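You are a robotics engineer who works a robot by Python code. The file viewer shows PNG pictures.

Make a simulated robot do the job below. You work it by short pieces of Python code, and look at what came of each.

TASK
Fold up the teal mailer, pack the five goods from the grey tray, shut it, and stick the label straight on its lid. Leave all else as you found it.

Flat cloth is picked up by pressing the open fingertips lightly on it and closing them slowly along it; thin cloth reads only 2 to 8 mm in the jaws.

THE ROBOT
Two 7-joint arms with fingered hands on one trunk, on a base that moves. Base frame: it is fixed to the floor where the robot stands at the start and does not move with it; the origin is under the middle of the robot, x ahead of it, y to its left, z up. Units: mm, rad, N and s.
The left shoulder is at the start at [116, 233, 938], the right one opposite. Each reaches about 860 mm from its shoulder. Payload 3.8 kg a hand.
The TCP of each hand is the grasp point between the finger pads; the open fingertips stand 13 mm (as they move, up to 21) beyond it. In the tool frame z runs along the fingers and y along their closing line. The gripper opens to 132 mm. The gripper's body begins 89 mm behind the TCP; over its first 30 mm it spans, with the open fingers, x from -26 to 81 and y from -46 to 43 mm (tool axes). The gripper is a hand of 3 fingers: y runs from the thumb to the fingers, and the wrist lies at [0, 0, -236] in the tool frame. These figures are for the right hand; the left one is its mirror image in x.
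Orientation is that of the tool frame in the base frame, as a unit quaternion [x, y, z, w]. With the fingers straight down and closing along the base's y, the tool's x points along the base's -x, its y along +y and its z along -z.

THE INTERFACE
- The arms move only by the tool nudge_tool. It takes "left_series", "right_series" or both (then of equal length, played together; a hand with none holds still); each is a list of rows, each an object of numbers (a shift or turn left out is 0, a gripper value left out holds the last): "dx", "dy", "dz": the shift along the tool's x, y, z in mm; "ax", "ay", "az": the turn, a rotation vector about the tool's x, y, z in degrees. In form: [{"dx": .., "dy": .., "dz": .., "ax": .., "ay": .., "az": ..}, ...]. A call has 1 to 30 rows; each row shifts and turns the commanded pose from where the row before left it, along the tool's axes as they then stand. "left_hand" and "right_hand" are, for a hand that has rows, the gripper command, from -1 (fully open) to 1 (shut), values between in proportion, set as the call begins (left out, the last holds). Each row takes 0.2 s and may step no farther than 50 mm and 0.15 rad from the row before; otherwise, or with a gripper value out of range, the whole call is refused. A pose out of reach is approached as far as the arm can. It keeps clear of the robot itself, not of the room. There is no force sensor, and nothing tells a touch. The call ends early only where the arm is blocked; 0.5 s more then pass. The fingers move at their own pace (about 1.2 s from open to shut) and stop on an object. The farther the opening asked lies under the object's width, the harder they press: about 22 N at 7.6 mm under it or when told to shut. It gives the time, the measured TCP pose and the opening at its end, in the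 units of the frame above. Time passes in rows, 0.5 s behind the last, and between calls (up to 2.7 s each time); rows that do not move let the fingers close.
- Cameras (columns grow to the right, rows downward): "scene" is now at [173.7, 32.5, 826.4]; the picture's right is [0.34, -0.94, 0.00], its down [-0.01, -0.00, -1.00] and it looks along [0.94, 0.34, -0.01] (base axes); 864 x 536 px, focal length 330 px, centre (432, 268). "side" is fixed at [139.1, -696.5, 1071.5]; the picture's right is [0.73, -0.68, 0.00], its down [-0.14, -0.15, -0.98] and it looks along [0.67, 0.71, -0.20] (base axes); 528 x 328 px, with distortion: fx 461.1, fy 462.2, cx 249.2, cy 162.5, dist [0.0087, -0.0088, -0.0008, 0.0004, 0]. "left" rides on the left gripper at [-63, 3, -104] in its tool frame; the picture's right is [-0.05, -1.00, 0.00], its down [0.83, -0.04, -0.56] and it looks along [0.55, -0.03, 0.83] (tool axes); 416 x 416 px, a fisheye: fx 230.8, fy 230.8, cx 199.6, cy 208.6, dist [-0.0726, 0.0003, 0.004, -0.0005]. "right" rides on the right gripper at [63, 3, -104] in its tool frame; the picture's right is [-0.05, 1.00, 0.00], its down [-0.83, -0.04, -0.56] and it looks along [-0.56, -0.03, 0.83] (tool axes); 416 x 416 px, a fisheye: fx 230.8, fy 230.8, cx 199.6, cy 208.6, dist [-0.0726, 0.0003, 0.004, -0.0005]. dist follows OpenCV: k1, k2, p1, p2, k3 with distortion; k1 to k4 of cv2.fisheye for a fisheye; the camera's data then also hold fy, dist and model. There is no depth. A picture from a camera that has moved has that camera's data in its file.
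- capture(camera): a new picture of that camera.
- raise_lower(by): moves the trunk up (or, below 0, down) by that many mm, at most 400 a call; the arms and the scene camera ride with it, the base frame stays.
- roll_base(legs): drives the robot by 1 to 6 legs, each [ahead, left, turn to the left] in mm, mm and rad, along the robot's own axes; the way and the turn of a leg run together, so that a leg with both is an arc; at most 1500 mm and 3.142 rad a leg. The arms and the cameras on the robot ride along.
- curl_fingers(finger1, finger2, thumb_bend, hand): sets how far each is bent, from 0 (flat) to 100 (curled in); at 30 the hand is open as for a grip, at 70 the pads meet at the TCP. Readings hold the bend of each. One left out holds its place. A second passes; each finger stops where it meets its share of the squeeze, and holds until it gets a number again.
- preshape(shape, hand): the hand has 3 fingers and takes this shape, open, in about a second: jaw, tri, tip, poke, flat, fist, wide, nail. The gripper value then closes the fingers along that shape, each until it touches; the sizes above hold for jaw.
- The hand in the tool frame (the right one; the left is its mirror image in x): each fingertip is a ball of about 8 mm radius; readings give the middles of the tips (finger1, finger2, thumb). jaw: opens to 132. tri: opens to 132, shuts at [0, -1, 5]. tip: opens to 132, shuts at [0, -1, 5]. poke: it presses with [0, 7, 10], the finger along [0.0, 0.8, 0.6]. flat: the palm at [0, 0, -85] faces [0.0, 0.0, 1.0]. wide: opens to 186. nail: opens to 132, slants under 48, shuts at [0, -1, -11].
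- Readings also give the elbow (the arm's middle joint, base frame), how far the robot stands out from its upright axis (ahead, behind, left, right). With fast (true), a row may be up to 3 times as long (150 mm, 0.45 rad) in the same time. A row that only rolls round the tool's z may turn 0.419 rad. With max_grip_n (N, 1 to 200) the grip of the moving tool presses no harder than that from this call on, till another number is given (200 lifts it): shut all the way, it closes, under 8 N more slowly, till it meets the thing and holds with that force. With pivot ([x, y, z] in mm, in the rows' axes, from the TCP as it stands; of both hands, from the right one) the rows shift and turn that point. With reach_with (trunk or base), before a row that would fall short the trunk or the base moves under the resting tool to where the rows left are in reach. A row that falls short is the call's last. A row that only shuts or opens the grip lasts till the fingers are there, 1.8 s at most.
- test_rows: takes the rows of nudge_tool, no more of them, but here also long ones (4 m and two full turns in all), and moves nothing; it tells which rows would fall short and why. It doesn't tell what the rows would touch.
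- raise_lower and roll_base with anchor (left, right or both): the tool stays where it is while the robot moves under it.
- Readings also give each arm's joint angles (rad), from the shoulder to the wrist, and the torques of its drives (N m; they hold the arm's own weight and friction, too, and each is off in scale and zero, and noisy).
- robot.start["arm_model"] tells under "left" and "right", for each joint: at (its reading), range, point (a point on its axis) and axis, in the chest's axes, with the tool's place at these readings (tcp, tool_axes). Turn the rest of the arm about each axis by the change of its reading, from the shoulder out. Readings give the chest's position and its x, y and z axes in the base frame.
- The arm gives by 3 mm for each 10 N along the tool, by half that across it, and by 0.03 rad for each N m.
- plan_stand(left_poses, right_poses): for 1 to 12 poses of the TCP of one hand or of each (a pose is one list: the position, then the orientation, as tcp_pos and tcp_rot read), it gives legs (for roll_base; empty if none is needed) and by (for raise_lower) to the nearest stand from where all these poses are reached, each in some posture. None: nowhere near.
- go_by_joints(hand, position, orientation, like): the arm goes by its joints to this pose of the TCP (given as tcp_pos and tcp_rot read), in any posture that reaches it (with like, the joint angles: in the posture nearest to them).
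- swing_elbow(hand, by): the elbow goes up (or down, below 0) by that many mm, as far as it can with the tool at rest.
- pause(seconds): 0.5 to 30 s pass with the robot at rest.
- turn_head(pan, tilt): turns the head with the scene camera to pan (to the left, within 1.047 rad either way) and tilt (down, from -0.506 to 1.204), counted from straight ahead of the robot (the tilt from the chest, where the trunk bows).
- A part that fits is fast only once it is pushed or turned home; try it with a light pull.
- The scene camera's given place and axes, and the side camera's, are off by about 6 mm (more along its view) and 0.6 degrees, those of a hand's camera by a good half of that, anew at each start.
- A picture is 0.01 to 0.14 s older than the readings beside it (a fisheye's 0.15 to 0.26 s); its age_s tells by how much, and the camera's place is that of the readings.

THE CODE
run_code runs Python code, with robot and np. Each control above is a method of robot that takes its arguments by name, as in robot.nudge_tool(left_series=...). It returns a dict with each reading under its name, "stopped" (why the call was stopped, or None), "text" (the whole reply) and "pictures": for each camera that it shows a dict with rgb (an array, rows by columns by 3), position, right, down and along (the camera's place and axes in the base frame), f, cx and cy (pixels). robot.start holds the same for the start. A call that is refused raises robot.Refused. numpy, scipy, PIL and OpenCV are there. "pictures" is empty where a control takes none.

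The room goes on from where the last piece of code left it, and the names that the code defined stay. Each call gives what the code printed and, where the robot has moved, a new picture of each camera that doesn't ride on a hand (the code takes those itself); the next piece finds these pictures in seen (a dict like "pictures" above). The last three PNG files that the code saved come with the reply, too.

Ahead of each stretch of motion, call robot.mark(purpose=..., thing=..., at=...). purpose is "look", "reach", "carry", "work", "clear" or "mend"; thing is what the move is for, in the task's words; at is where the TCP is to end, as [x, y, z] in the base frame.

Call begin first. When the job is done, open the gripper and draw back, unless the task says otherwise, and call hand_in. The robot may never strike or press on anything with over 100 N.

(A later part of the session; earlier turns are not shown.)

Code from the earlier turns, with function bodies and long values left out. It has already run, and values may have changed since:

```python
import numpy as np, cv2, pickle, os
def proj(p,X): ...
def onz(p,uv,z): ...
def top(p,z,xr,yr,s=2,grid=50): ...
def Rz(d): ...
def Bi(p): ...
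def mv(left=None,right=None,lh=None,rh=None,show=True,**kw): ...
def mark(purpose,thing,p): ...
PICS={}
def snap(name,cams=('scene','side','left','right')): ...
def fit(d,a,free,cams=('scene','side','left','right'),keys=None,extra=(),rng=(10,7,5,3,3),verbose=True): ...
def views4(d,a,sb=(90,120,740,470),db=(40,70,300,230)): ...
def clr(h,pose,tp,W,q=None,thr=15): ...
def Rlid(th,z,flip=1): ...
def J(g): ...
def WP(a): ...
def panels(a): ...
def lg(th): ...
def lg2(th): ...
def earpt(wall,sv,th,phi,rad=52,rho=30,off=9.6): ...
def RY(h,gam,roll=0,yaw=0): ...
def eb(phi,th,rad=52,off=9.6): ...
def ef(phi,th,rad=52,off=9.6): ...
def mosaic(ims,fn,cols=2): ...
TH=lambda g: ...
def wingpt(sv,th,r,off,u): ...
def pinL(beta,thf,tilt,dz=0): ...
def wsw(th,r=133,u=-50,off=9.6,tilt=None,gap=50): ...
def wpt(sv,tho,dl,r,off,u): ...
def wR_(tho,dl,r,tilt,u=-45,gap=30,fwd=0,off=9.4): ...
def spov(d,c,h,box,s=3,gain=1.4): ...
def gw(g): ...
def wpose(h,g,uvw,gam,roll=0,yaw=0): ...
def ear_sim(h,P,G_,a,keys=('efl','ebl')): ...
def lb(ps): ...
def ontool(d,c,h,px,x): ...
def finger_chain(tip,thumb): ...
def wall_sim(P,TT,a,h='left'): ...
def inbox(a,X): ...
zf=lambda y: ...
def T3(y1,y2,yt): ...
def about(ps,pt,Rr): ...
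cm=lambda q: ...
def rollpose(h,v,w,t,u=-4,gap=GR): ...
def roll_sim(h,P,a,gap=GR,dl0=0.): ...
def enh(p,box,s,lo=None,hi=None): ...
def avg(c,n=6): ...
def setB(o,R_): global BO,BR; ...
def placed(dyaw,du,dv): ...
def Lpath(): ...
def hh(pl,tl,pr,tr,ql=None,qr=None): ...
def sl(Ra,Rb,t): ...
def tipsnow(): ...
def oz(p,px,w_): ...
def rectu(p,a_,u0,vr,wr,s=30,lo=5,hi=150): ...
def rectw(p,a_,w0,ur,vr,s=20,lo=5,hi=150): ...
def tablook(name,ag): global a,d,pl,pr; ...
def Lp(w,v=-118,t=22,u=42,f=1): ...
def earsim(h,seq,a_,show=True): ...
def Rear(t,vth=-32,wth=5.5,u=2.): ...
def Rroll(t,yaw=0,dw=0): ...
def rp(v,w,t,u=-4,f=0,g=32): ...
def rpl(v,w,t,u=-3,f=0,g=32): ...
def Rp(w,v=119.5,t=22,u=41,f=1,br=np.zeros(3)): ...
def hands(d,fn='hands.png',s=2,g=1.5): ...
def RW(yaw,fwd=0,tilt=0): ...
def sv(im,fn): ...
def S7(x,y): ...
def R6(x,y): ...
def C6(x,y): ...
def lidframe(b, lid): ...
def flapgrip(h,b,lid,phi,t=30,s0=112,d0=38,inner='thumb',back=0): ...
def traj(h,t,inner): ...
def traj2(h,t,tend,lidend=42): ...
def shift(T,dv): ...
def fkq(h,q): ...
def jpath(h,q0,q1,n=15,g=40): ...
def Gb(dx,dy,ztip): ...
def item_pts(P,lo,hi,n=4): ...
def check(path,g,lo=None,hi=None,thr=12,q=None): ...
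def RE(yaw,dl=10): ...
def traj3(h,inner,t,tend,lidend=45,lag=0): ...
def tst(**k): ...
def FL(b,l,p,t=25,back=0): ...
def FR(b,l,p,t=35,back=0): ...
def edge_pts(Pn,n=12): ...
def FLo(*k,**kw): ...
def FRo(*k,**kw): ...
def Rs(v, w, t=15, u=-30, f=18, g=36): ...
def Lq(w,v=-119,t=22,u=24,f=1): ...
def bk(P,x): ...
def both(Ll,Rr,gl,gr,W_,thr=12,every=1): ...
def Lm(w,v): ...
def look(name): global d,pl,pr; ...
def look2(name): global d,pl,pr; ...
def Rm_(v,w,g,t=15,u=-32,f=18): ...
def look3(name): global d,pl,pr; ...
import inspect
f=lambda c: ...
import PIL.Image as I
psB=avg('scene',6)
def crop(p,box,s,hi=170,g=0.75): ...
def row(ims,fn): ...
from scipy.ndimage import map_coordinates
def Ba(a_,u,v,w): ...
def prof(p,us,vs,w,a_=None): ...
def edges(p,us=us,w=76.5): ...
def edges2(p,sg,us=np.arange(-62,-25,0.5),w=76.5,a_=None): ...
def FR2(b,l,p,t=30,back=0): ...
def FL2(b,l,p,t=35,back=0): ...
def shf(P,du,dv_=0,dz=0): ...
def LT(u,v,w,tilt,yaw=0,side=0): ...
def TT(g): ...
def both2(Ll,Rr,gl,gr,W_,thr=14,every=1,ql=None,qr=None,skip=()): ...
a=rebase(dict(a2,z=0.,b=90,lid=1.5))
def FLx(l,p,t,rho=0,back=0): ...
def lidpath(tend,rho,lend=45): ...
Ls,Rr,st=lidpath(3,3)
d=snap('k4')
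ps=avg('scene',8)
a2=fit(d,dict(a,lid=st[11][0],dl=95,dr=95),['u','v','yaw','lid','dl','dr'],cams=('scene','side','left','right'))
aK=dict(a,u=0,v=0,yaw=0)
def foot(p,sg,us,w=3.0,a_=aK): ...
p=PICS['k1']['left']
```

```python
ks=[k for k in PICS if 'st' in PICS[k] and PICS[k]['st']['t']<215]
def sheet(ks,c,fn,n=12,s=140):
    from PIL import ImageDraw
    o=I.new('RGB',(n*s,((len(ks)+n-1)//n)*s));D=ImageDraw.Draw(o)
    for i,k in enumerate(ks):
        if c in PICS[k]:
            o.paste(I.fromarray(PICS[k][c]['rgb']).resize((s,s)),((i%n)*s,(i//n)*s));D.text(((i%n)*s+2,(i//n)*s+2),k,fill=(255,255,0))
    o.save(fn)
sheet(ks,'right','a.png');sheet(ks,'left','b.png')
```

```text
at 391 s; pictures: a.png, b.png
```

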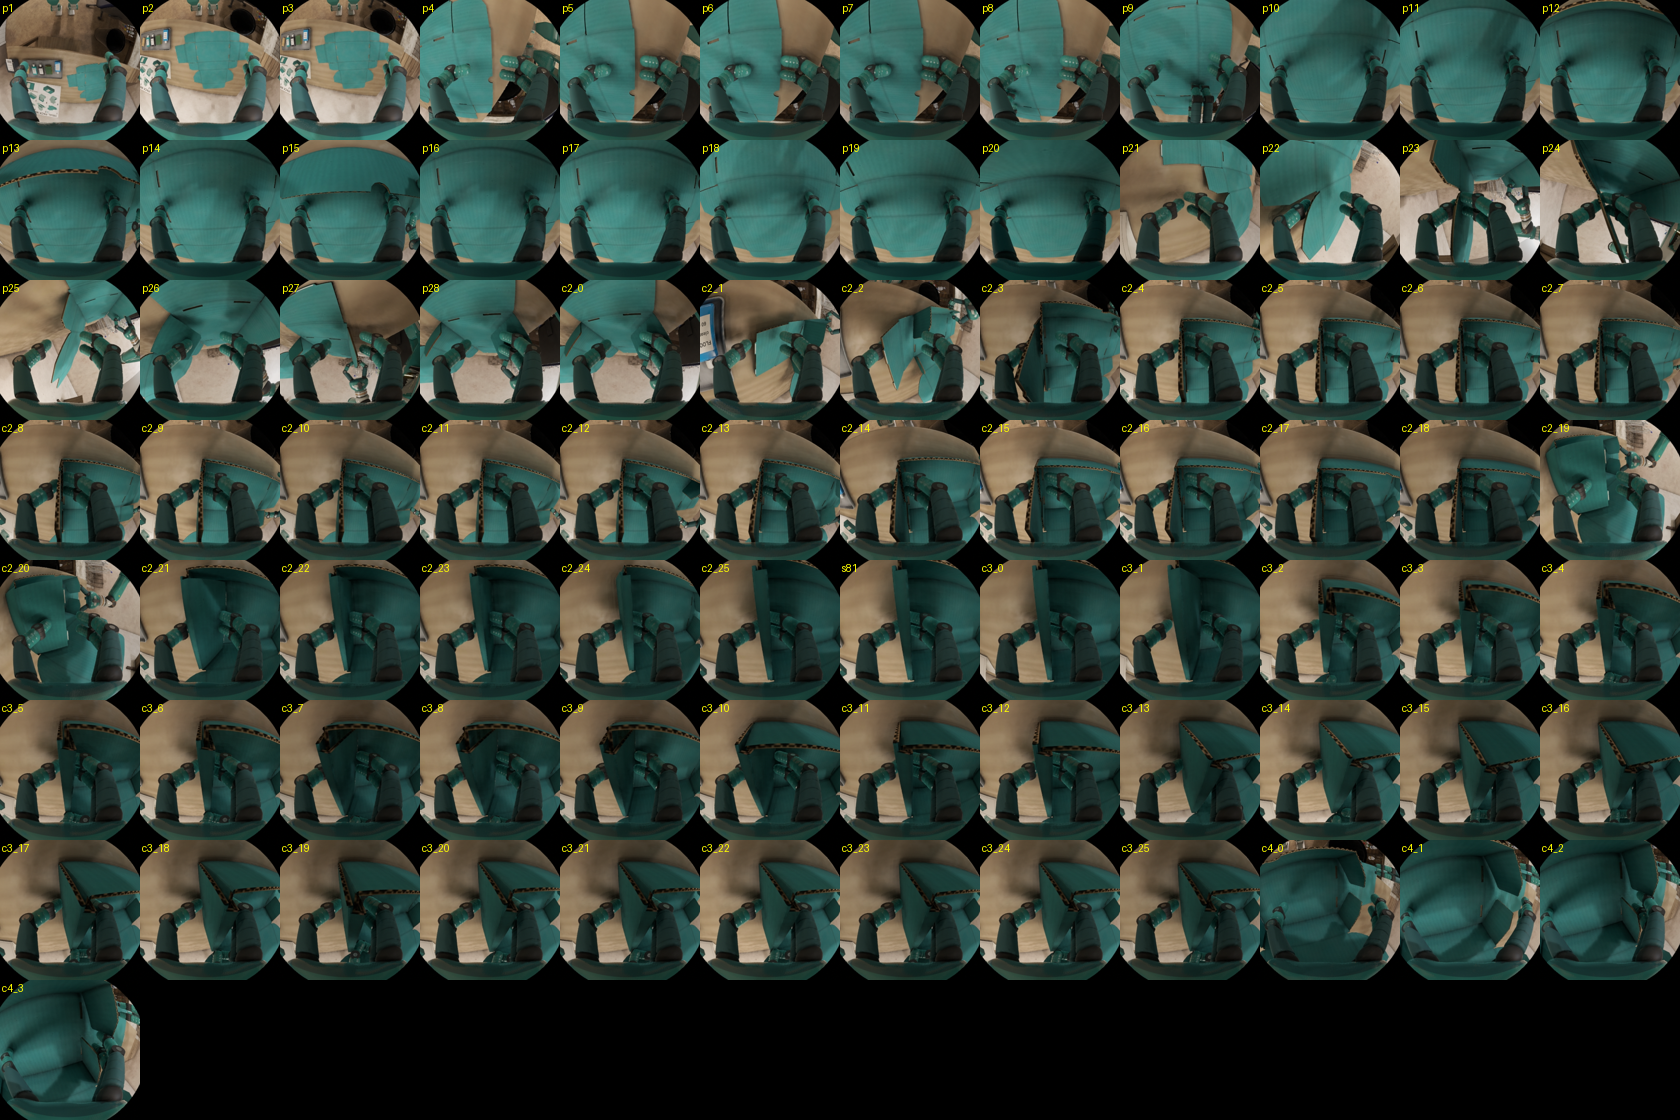

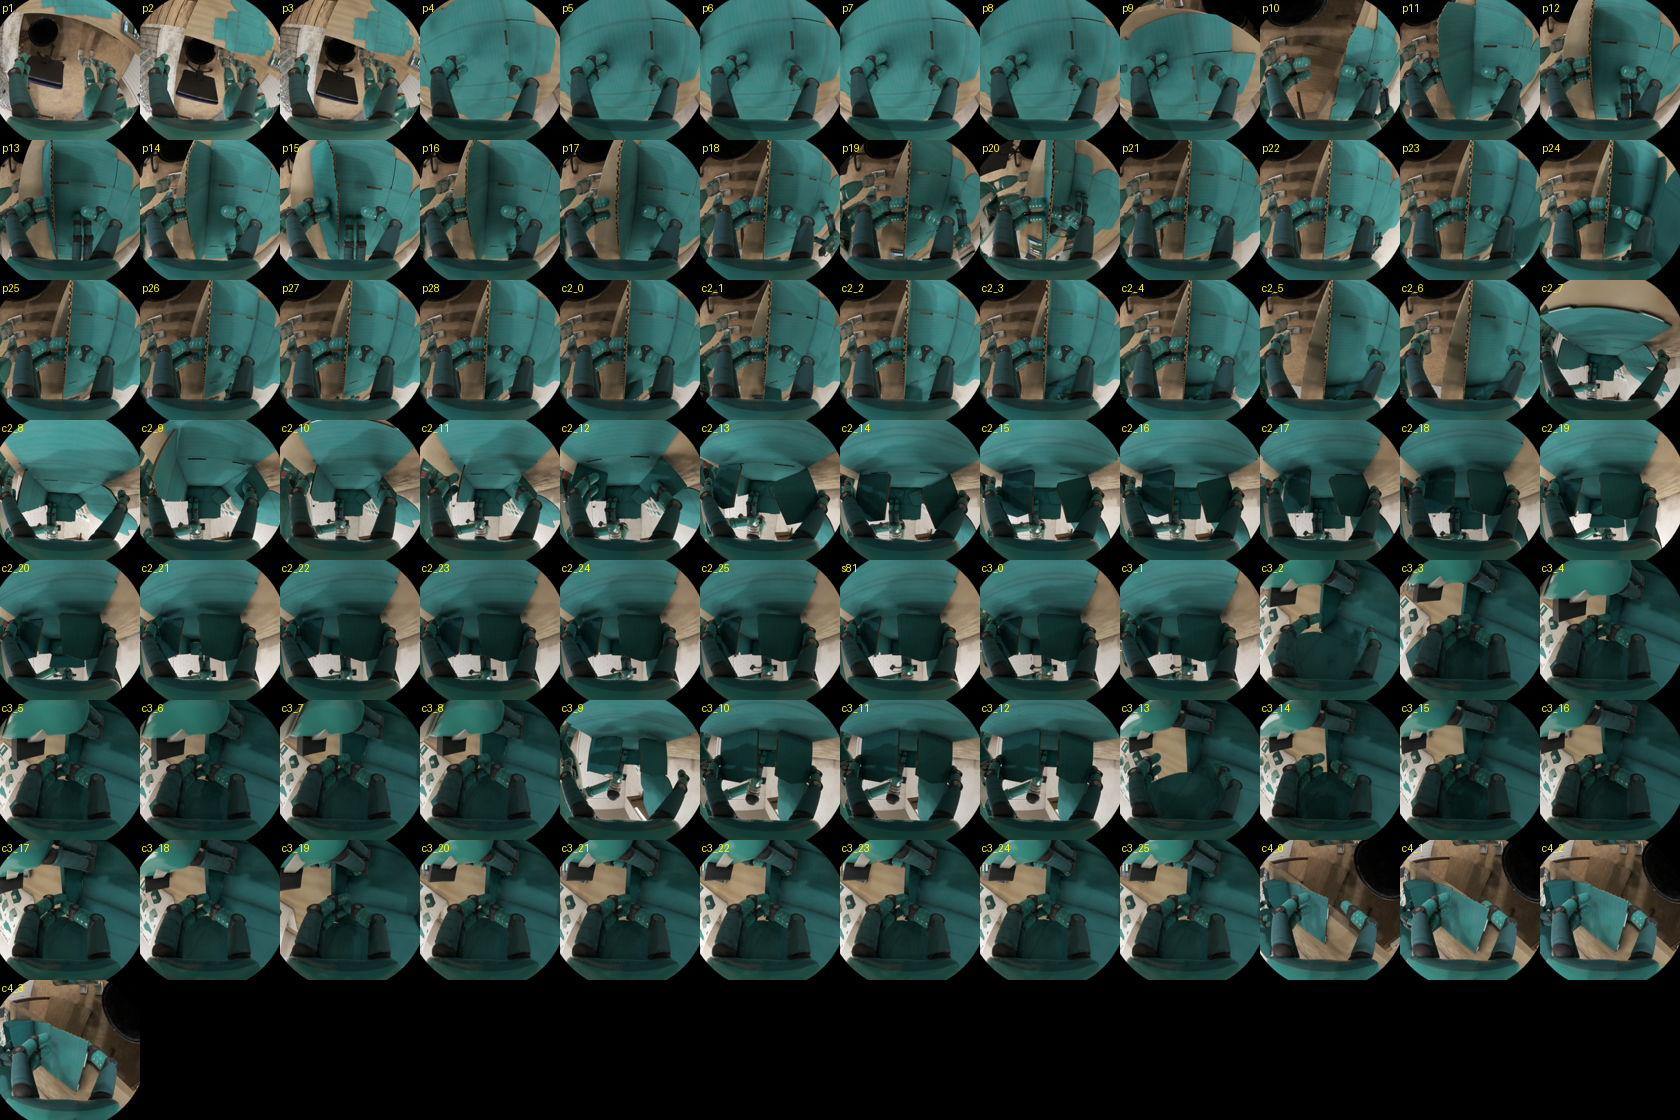

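```python
row([crop(PICS['p26']['right'],(150,30,350,130),5,hi=200),],'a.png')
row([crop(PICS['c4_1']['left'],(150,120,300,330),5,hi=220),crop(PICS['c2_20']['right'],(130,60,260,300),4,hi=220)],'b.png')
row([crop(PICS['c2_7']['left'],(20,50,416,160),4,hi=230)],'c.png')
```

```text
at 391 s; pictures: a.png, b.png, c.png
```

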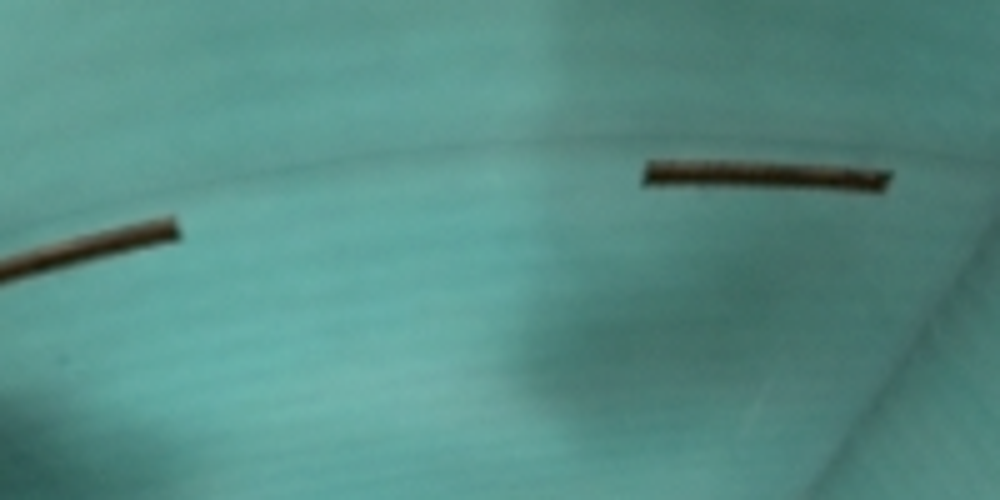

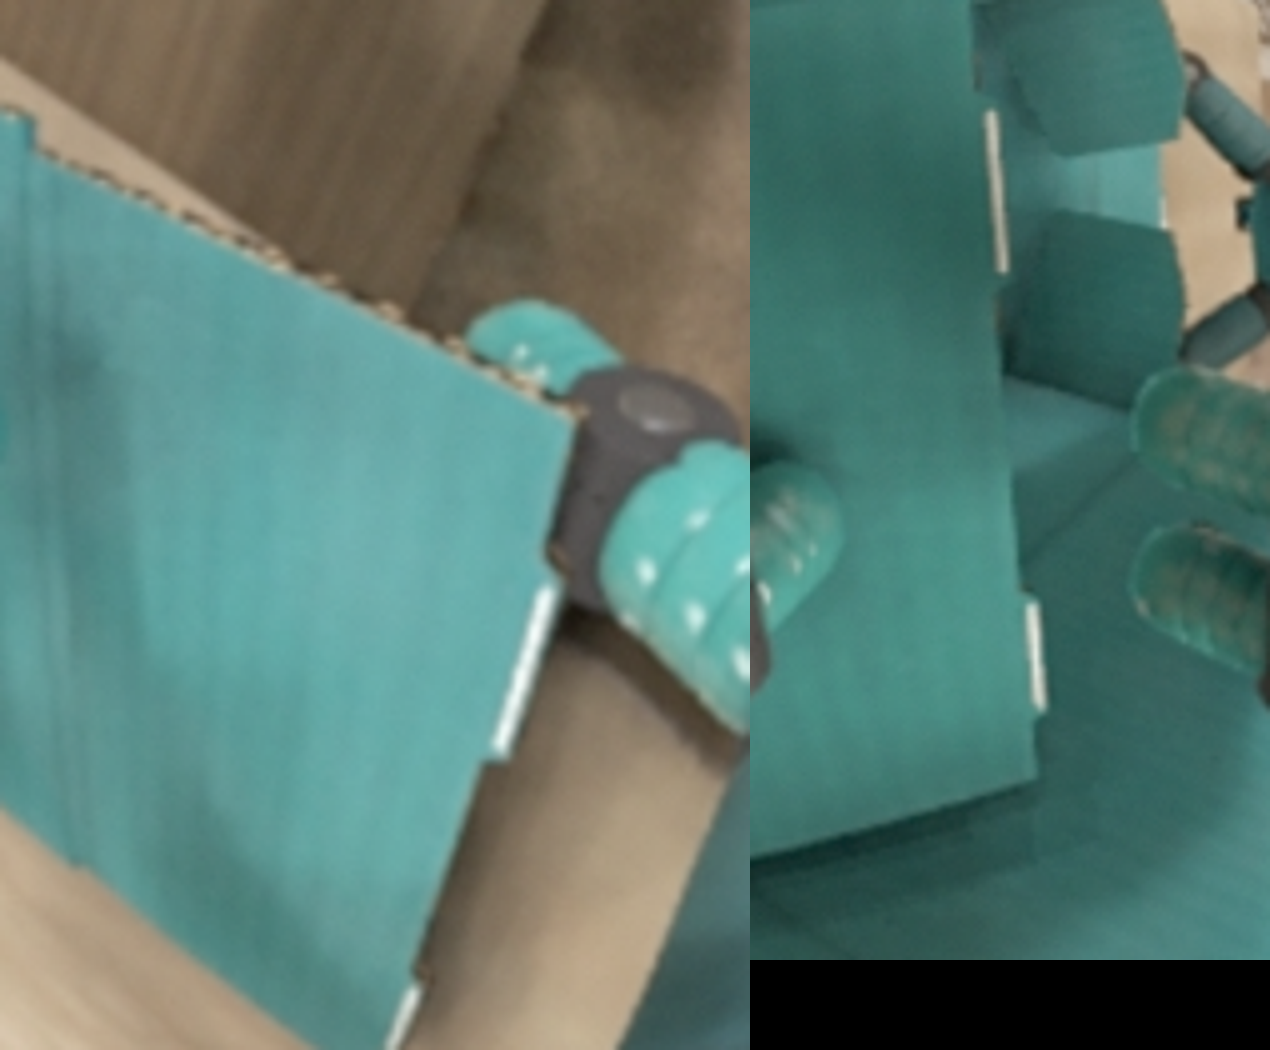

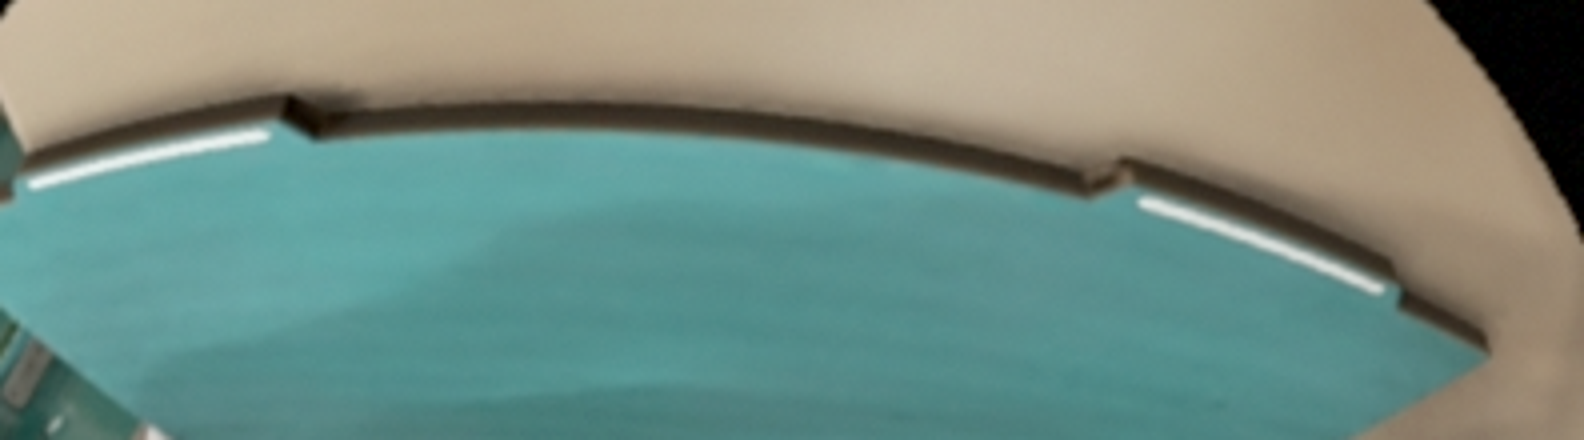

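```python
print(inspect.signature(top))
ims=[]
for k,c in (('p3','right'),('p22','left'),('p9','left')):
    p=PICS[k][c];print(k,c,np.round(p['position']))
    ims.append(top(p,803,(520,900),(-60,620),1.6,50))
print(type(ims[0]))
row([i if hasattr(i,'size') and not isinstance(i,np.ndarray) else I.fromarray(i) for i in ims[:1]],'a.png')
row([i if hasattr(i,'size') and not isinstance(i,np.ndarray) else I.fromarray(i) for i in ims[1:2]],'b.png')
row([i if hasattr(i,'size') and not isinstance(i,np.ndarray) else I.fromarray(i) for i in ims[2:]],'c.png')
```

```text
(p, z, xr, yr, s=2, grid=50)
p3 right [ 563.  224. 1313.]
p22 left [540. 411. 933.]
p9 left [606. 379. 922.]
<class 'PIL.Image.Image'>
at 391 s; pictures: a.png, b.png, c.png
```

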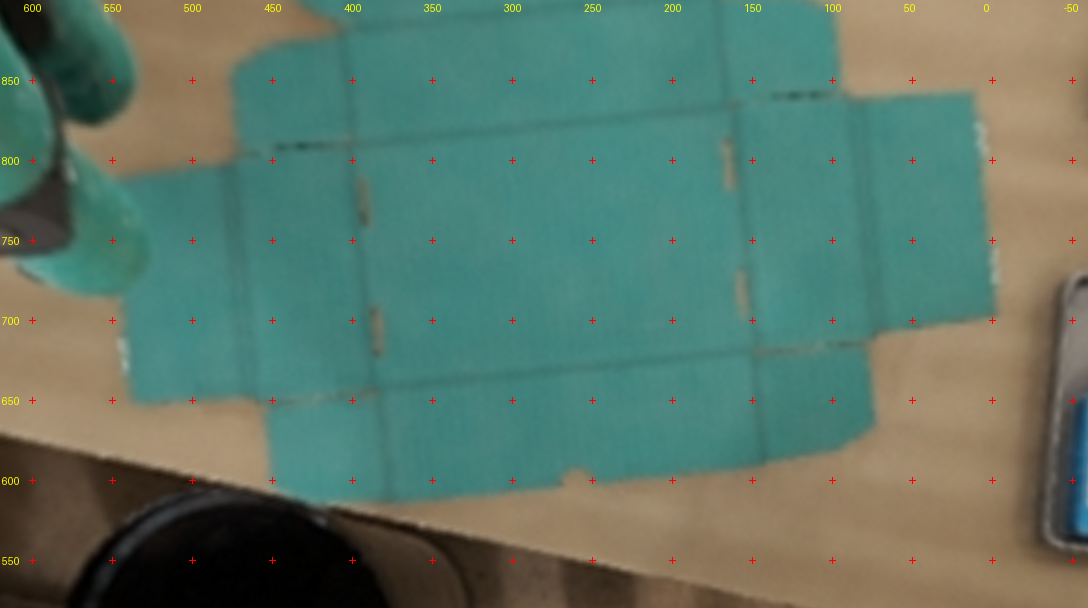

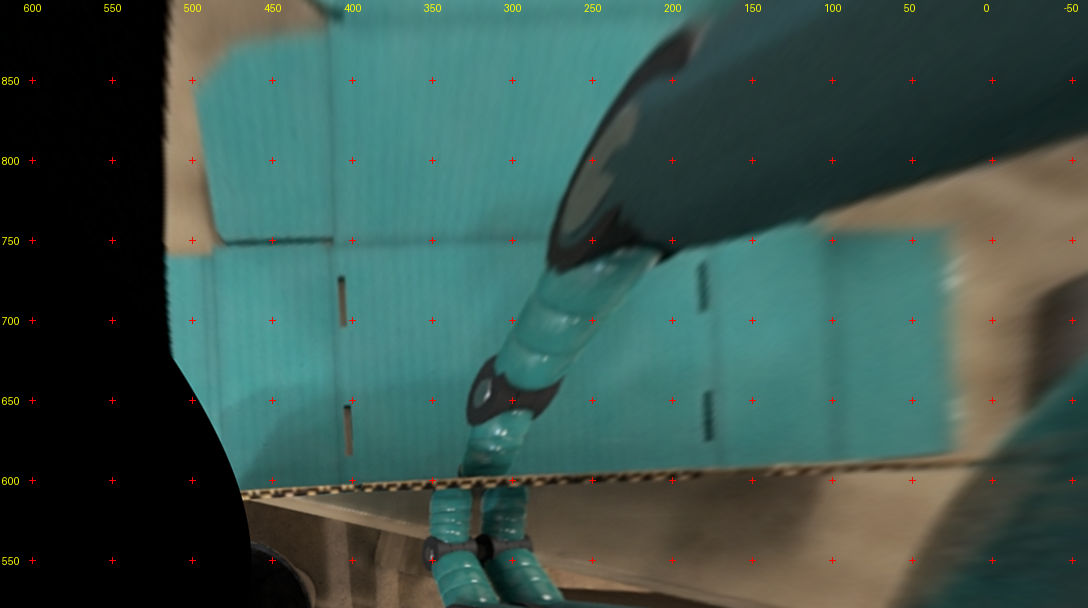

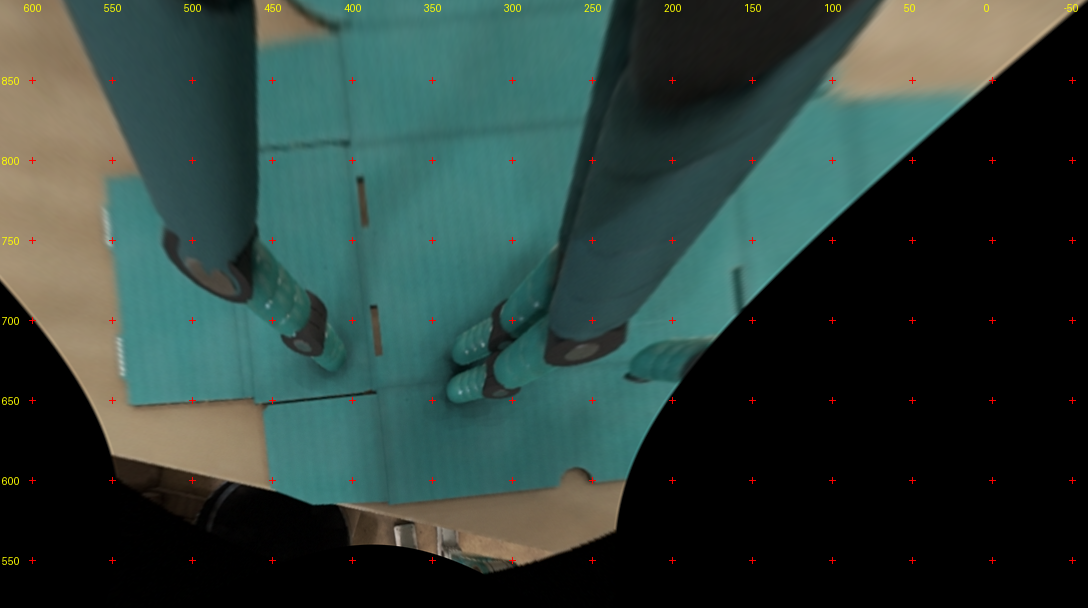

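```python
from scipy.ndimage import gaussian_filter1d as gf
from scipy.signal import find_peaks
def fprof(p,c0,yaw,us,vs_,z=803):
    c,s_=np.cos(np.radians(yaw)),np.sin(np.radians(yaw))
    X=np.array([[[c0[0]+c*u-s_*v,c0[1]+s_*u+c*v,z] for v in vs_] for u in us]).reshape(-1,3)
    px=np.array(proj(p,X));g=p['rgb'].astype(float)
    return np.stack([map_coordinates(g[...,k],[px[:,1],px[:,0]],order=3) for k in range(3)],-1).reshape(len(us),len(vs_),3).mean(0)
def report(p,c0,yaw,sg,us,lab):
    vs_=np.arange(100,285,0.1);P=fprof(p,c0,yaw,us,sg*vs_)
    G=gf(P[:,1],4);hp=G-gf(G,50);pk,pr_=find_peaks(-hp,prominence=1.5)
    gr=np.gradient(gf(P[:,0],4));e,_=find_peaks(np.abs(gr),height=0.35)
    print(lab,'dark',[(round(float(vs_[i]),1),round(float(hp[i]),1)) for i in pk],'\n    Redges',[(round(float(vs_[i]),1),round(float(gr[i]),1)) for i in e])
c0=(746,273.5);yw=-5.7
for yw in (5.7,):
  for k,c,sg in (('p3','right',-1),('p2','right',-1),('p3','right',1),('p9','left',1)):
    p=PICS[k][c]
    report(p,c0,-yw if False else yw*(-1 if False else 1),sg,np.arange(-20,20,0.5),k+' mid %d'%sg)
o=top(PICS['p3']['right'],803,(520,900),(-60,620),1.6,50)
print(onz(PICS['p3']['right'],(200,150),803))
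```

```text
p3 mid -1 dark [(119.5, -5.5), (139.8, -0.9), (170.3, -0.7), (192.8, -3.6), (199.2, -3.2), (267.8, -3.3)] 
    Redges [(270.0, 1.1)]
p2 mid -1 dark [(119.5, -5.7), (139.6, -0.9), (192.8, -3.7), (199.1, -3.3), (227.9, -0.6), (267.6, -3.3)] 
    Redges [(270.1, 1.1)]
p3 mid 1 dark [(121.7, -5.4), (142.9, -1.2), (194.7, -3.3), (202.0, -2.6), (223.6, -0.6), (277.7, -0.7)] 
    Redges []
p9 mid 1 dark [(104.8, -0.6), (112.4, -0.7), (122.9, -8.8), (136.8, -0.3), (144.2, 0.0), (153.1, -4.9), (167.0, -1.9), (177.9, -3.1), (191.9, -12.9), (224.9, -1.3), (234.1, -3.6), (248.7, -1.0), (256.5, -1.3), (263.6, -1.0), (273.4, -1.7)] 
    Redges [(165.3, -0.4), (174.1, -0.6), (186.2, -0.5), (274.8, 1.4)]
[[738.96 233.62 803.  ]]
at 391 s; pictures: none, as the robot has not moved
```

```python
def show(p,c0,yaw,sg,us,v0,v1,lab,st=0.5):
    vs_=np.arange(v0,v1,st);P=fprof(p,c0,yaw,us,sg*vs_)
    print(lab);print(' v',vs_.tolist());print(' R',P[:,0].round().astype(int).tolist());print(' B',P[:,2].round().astype(int).tolist())
p=PICS['p9']['left']
show(p,c0,5.7,1,np.arange(-46,-30,0.5),270,282,'p9 tab');show(p,c0,5.7,1,np.arange(-20,-8,0.5),270,282,'p9 notab');show(p,c0,5.7,1,np.arange(-66,-58,0.5),270,282,'p9 notab2')
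show(p,c0,5.7,1,np.arange(-46,-30,0.5),111,126,'p9 slot')
# close view of the left inner wall (c2_7), both on plane z=803
p=PICS['c2_7']['left'];print(p['position'])
im=top(p,803,(600,800),(470,600),6,10);im.save('a.png')
p=PICS['p26']['right'];print(p['position'])
im=top(p,803,(590,790),(140,220),6,10);im.save('b.png')
```

```text
p9 tab
 v [270.0, 270.5, 271.0, 271.5, 272.0, 272.5, 273.0, 273.5, 274.0, 274.5, 275.0, 275.5, 276.0, 276.5, 277.0, 277.5, 278.0, 278.5, 279.0, 279.5, 280.0, 280.5, 281.0, 281.5]
 R [69, 69, 69, 70, 71, 72, 75, 80, 88, 99, 112, 127, 142, 152, 158, 158, 154, 150, 147, 146, 147, 148, 150, 152]
 B [133, 133, 132, 132, 131, 130, 130, 131, 134, 139, 147, 155, 162, 166, 164, 156, 146, 135, 126, 119, 115, 112, 111, 111]
p9 notab
 v [270.0, 270.5, 271.0, 271.5, 272.0, 272.5, 273.0, 273.5, 274.0, 274.5, 275.0, 275.5, 276.0, 276.5, 277.0, 277.5, 278.0, 278.5, 279.0, 279.5, 280.0, 280.5, 281.0, 281.5]
 R [70, 71, 73, 75, 78, 81, 86, 92, 98, 105, 112, 119, 126, 131, 136, 140, 143, 146, 148, 150, 151, 152, 152, 152]
 B [132, 132, 131, 130, 128, 127, 125, 124, 122, 120, 118, 116, 114, 112, 110, 108, 107, 106, 105, 105, 105, 104, 104, 104]
p9 notab2
 v [270.0, 270.5, 271.0, 271.5, 272.0, 272.5, 273.0, 273.5, 274.0, 274.5, 275.0, 275.5, 276.0, 276.5, 277.0, 277.5, 278.0, 278.5, 279.0, 279.5, 280.0, 280.5, 281.0, 281.5]
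 R [70, 71, 72, 74, 78, 82, 88, 95, 102, 108, 114, 120, 125, 131, 136, 140, 144, 147, 149, 150, 151, 152, 152, 153]
 B [135, 134, 133, 132, 131, 130, 129, 126, 123, 119, 115, 111, 107, 104, 103, 101, 101, 101, 101, 101, 101, 101, 102, 102]
p9 slot
 v [111.0, 111.5, 112.0, 112.5, 113.0, 113.5, 114.0, 114.5, 115.0, 115.5, 116.0, 116.5, 117.0, 117.5, 118.0, 118.5, 119.0, 119.5, 120.0, 120.5, 121.0, 121.5, 122.0, 122.5, 123.0, 123.5, 124.0, 124.5, 125.0, 125.5]
 R [58, 58, 59, 63, 67, 71, 73, 75, 79, 82, 83, 83, 82, 79, 76, 72, 68, 62, 57, 53, 51, 49, 47, 45, 45, 47, 48, 48, 48, 48]
 B [113, 113, 113, 112, 108, 97, 82, 68, 61, 59, 58, 58, 59, 62, 70, 82, 93, 100, 102, 101, 99, 96, 94, 91, 91, 92, 93, 93, 93, 93]
[667.72 601.26 839.96]
[704.1   84.11 880.29]
at 391 s; pictures: a.png, b.png
```

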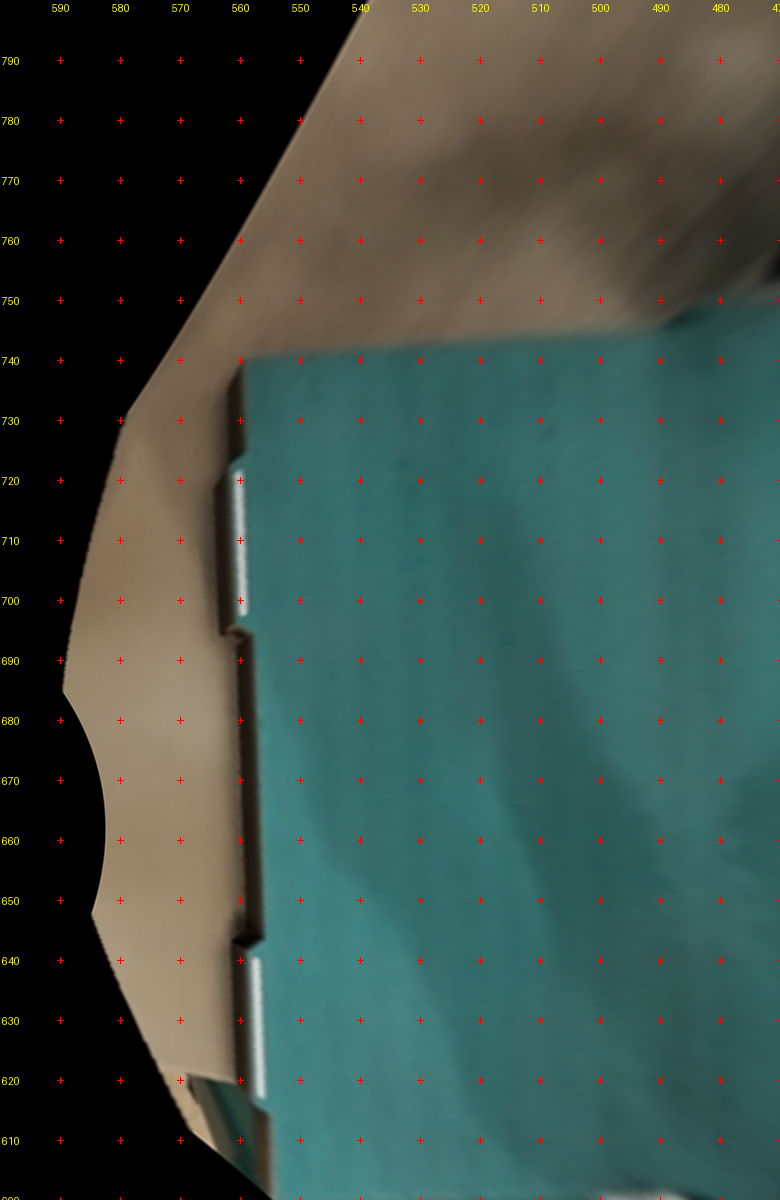

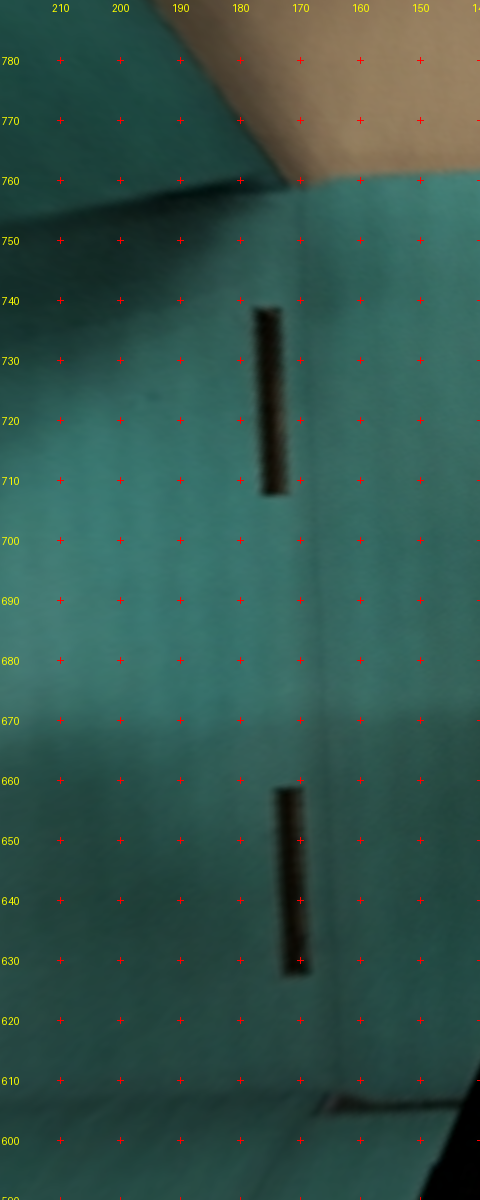

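```python
row([crop(PICS[k]['right'],(180,290,260,380),6,hi=150) for k in ('m3','m4','m6')],'a.png')
row([crop(PICS[k]['right'],(180,290,260,380),6,hi=150) for k in ('m7','m8','c1')],'b.png')
for k in ('m3','m4','m6','m7','m8'): print(k,Bi(PICS[k]['right']['position']).round(0))
row([crop(psB,(505,215,575,275),14,hi=130)],'c.png')
```

```text
m3 [-125. -136.  120.]
m4 [-126. -137.  120.]
m6 [-126. -137.  120.]
m7 [-123. -144.  108.]
m8 [-122. -146.  105.]
at 391 s; pictures: a.png, b.png, c.png
```

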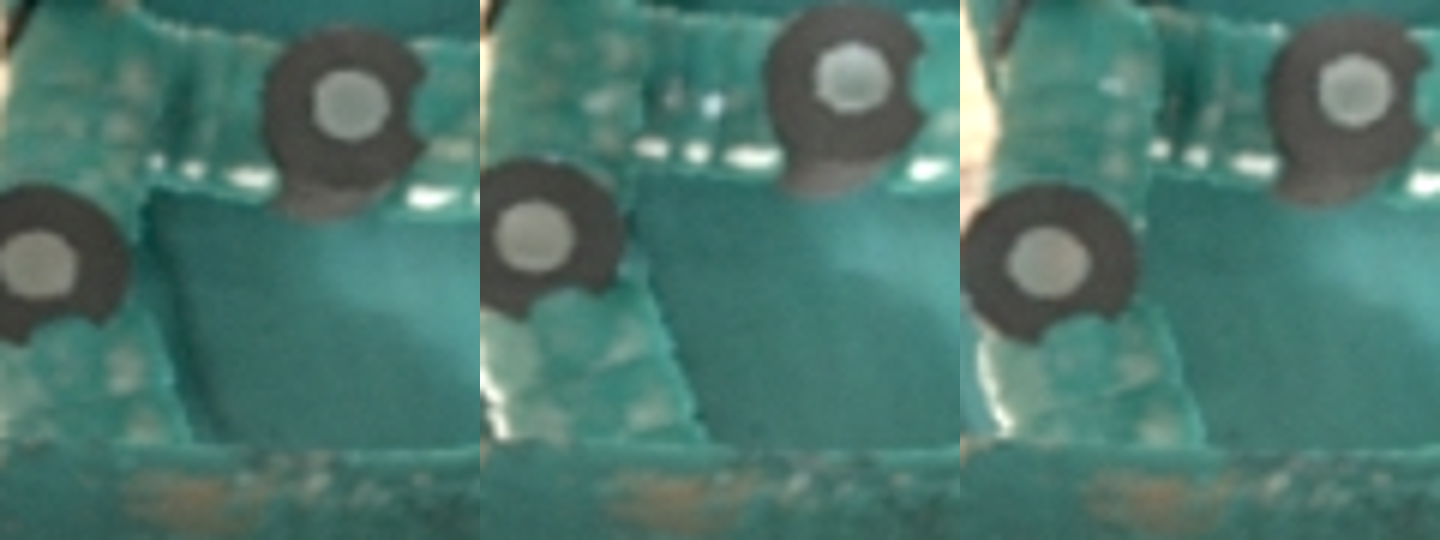

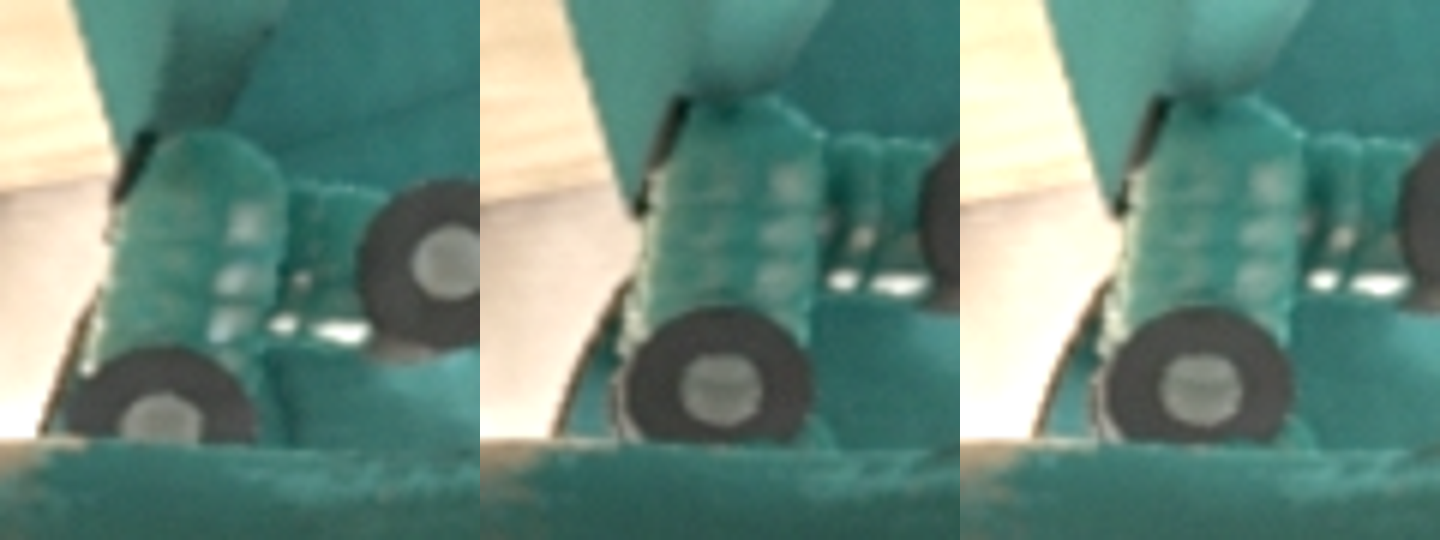

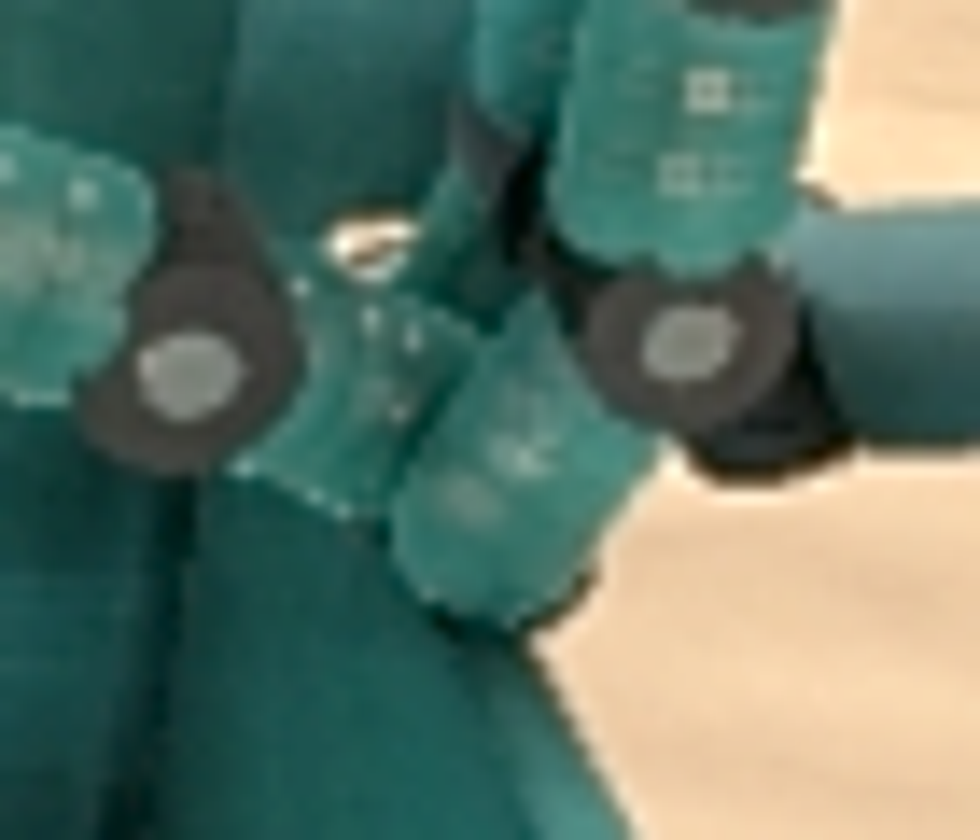

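```python
aOld=dict(a)
# the box frame at that time, in today's frame
c_=Bi(np.array([687.31,214.79,800.2])+Rz(8.47)@np.array([0.8,2.8,0]));aOld.update(u=c_[0],v=c_[1],yaw=8.47-0.82-7.96);print(aOld['u'],aOld['v'],aOld['yaw'])
ims=[rectu(PICS[k]['right'],aOld,6,(-135,-100),(65,100),s=22,lo=5,hi=150) for k in ('m8','m7')]
print(type(ims[0]));row([i if isinstance(i,I.Image) else I.fromarray(i) for i in ims],'a.png')
ims=[rectu(PICS[k]['right'],aOld,6,(-135,-100),(65,100),s=22,lo=5,hi=150) for k in ('m4','m6')]
row([i if isinstance(i,I.Image) else I.fromarray(i) for i in ims],'b.png')
ims=[rectu(PICS[k]['right'],aOld,-72.5,(-135,-105),(62,92),s=18,lo=5,hi=150) for k in ('m4','m6','m7')]
row([i if isinstance(i,I.Image) else I.fromarray(i) for i in ims],'c.png')
```

```text
-2.7662623511470383 -4.789012272342294 -0.3099999999999996
<class 'PIL.Image.Image'>
at 391 s; pictures: a.png, b.png, c.png
```

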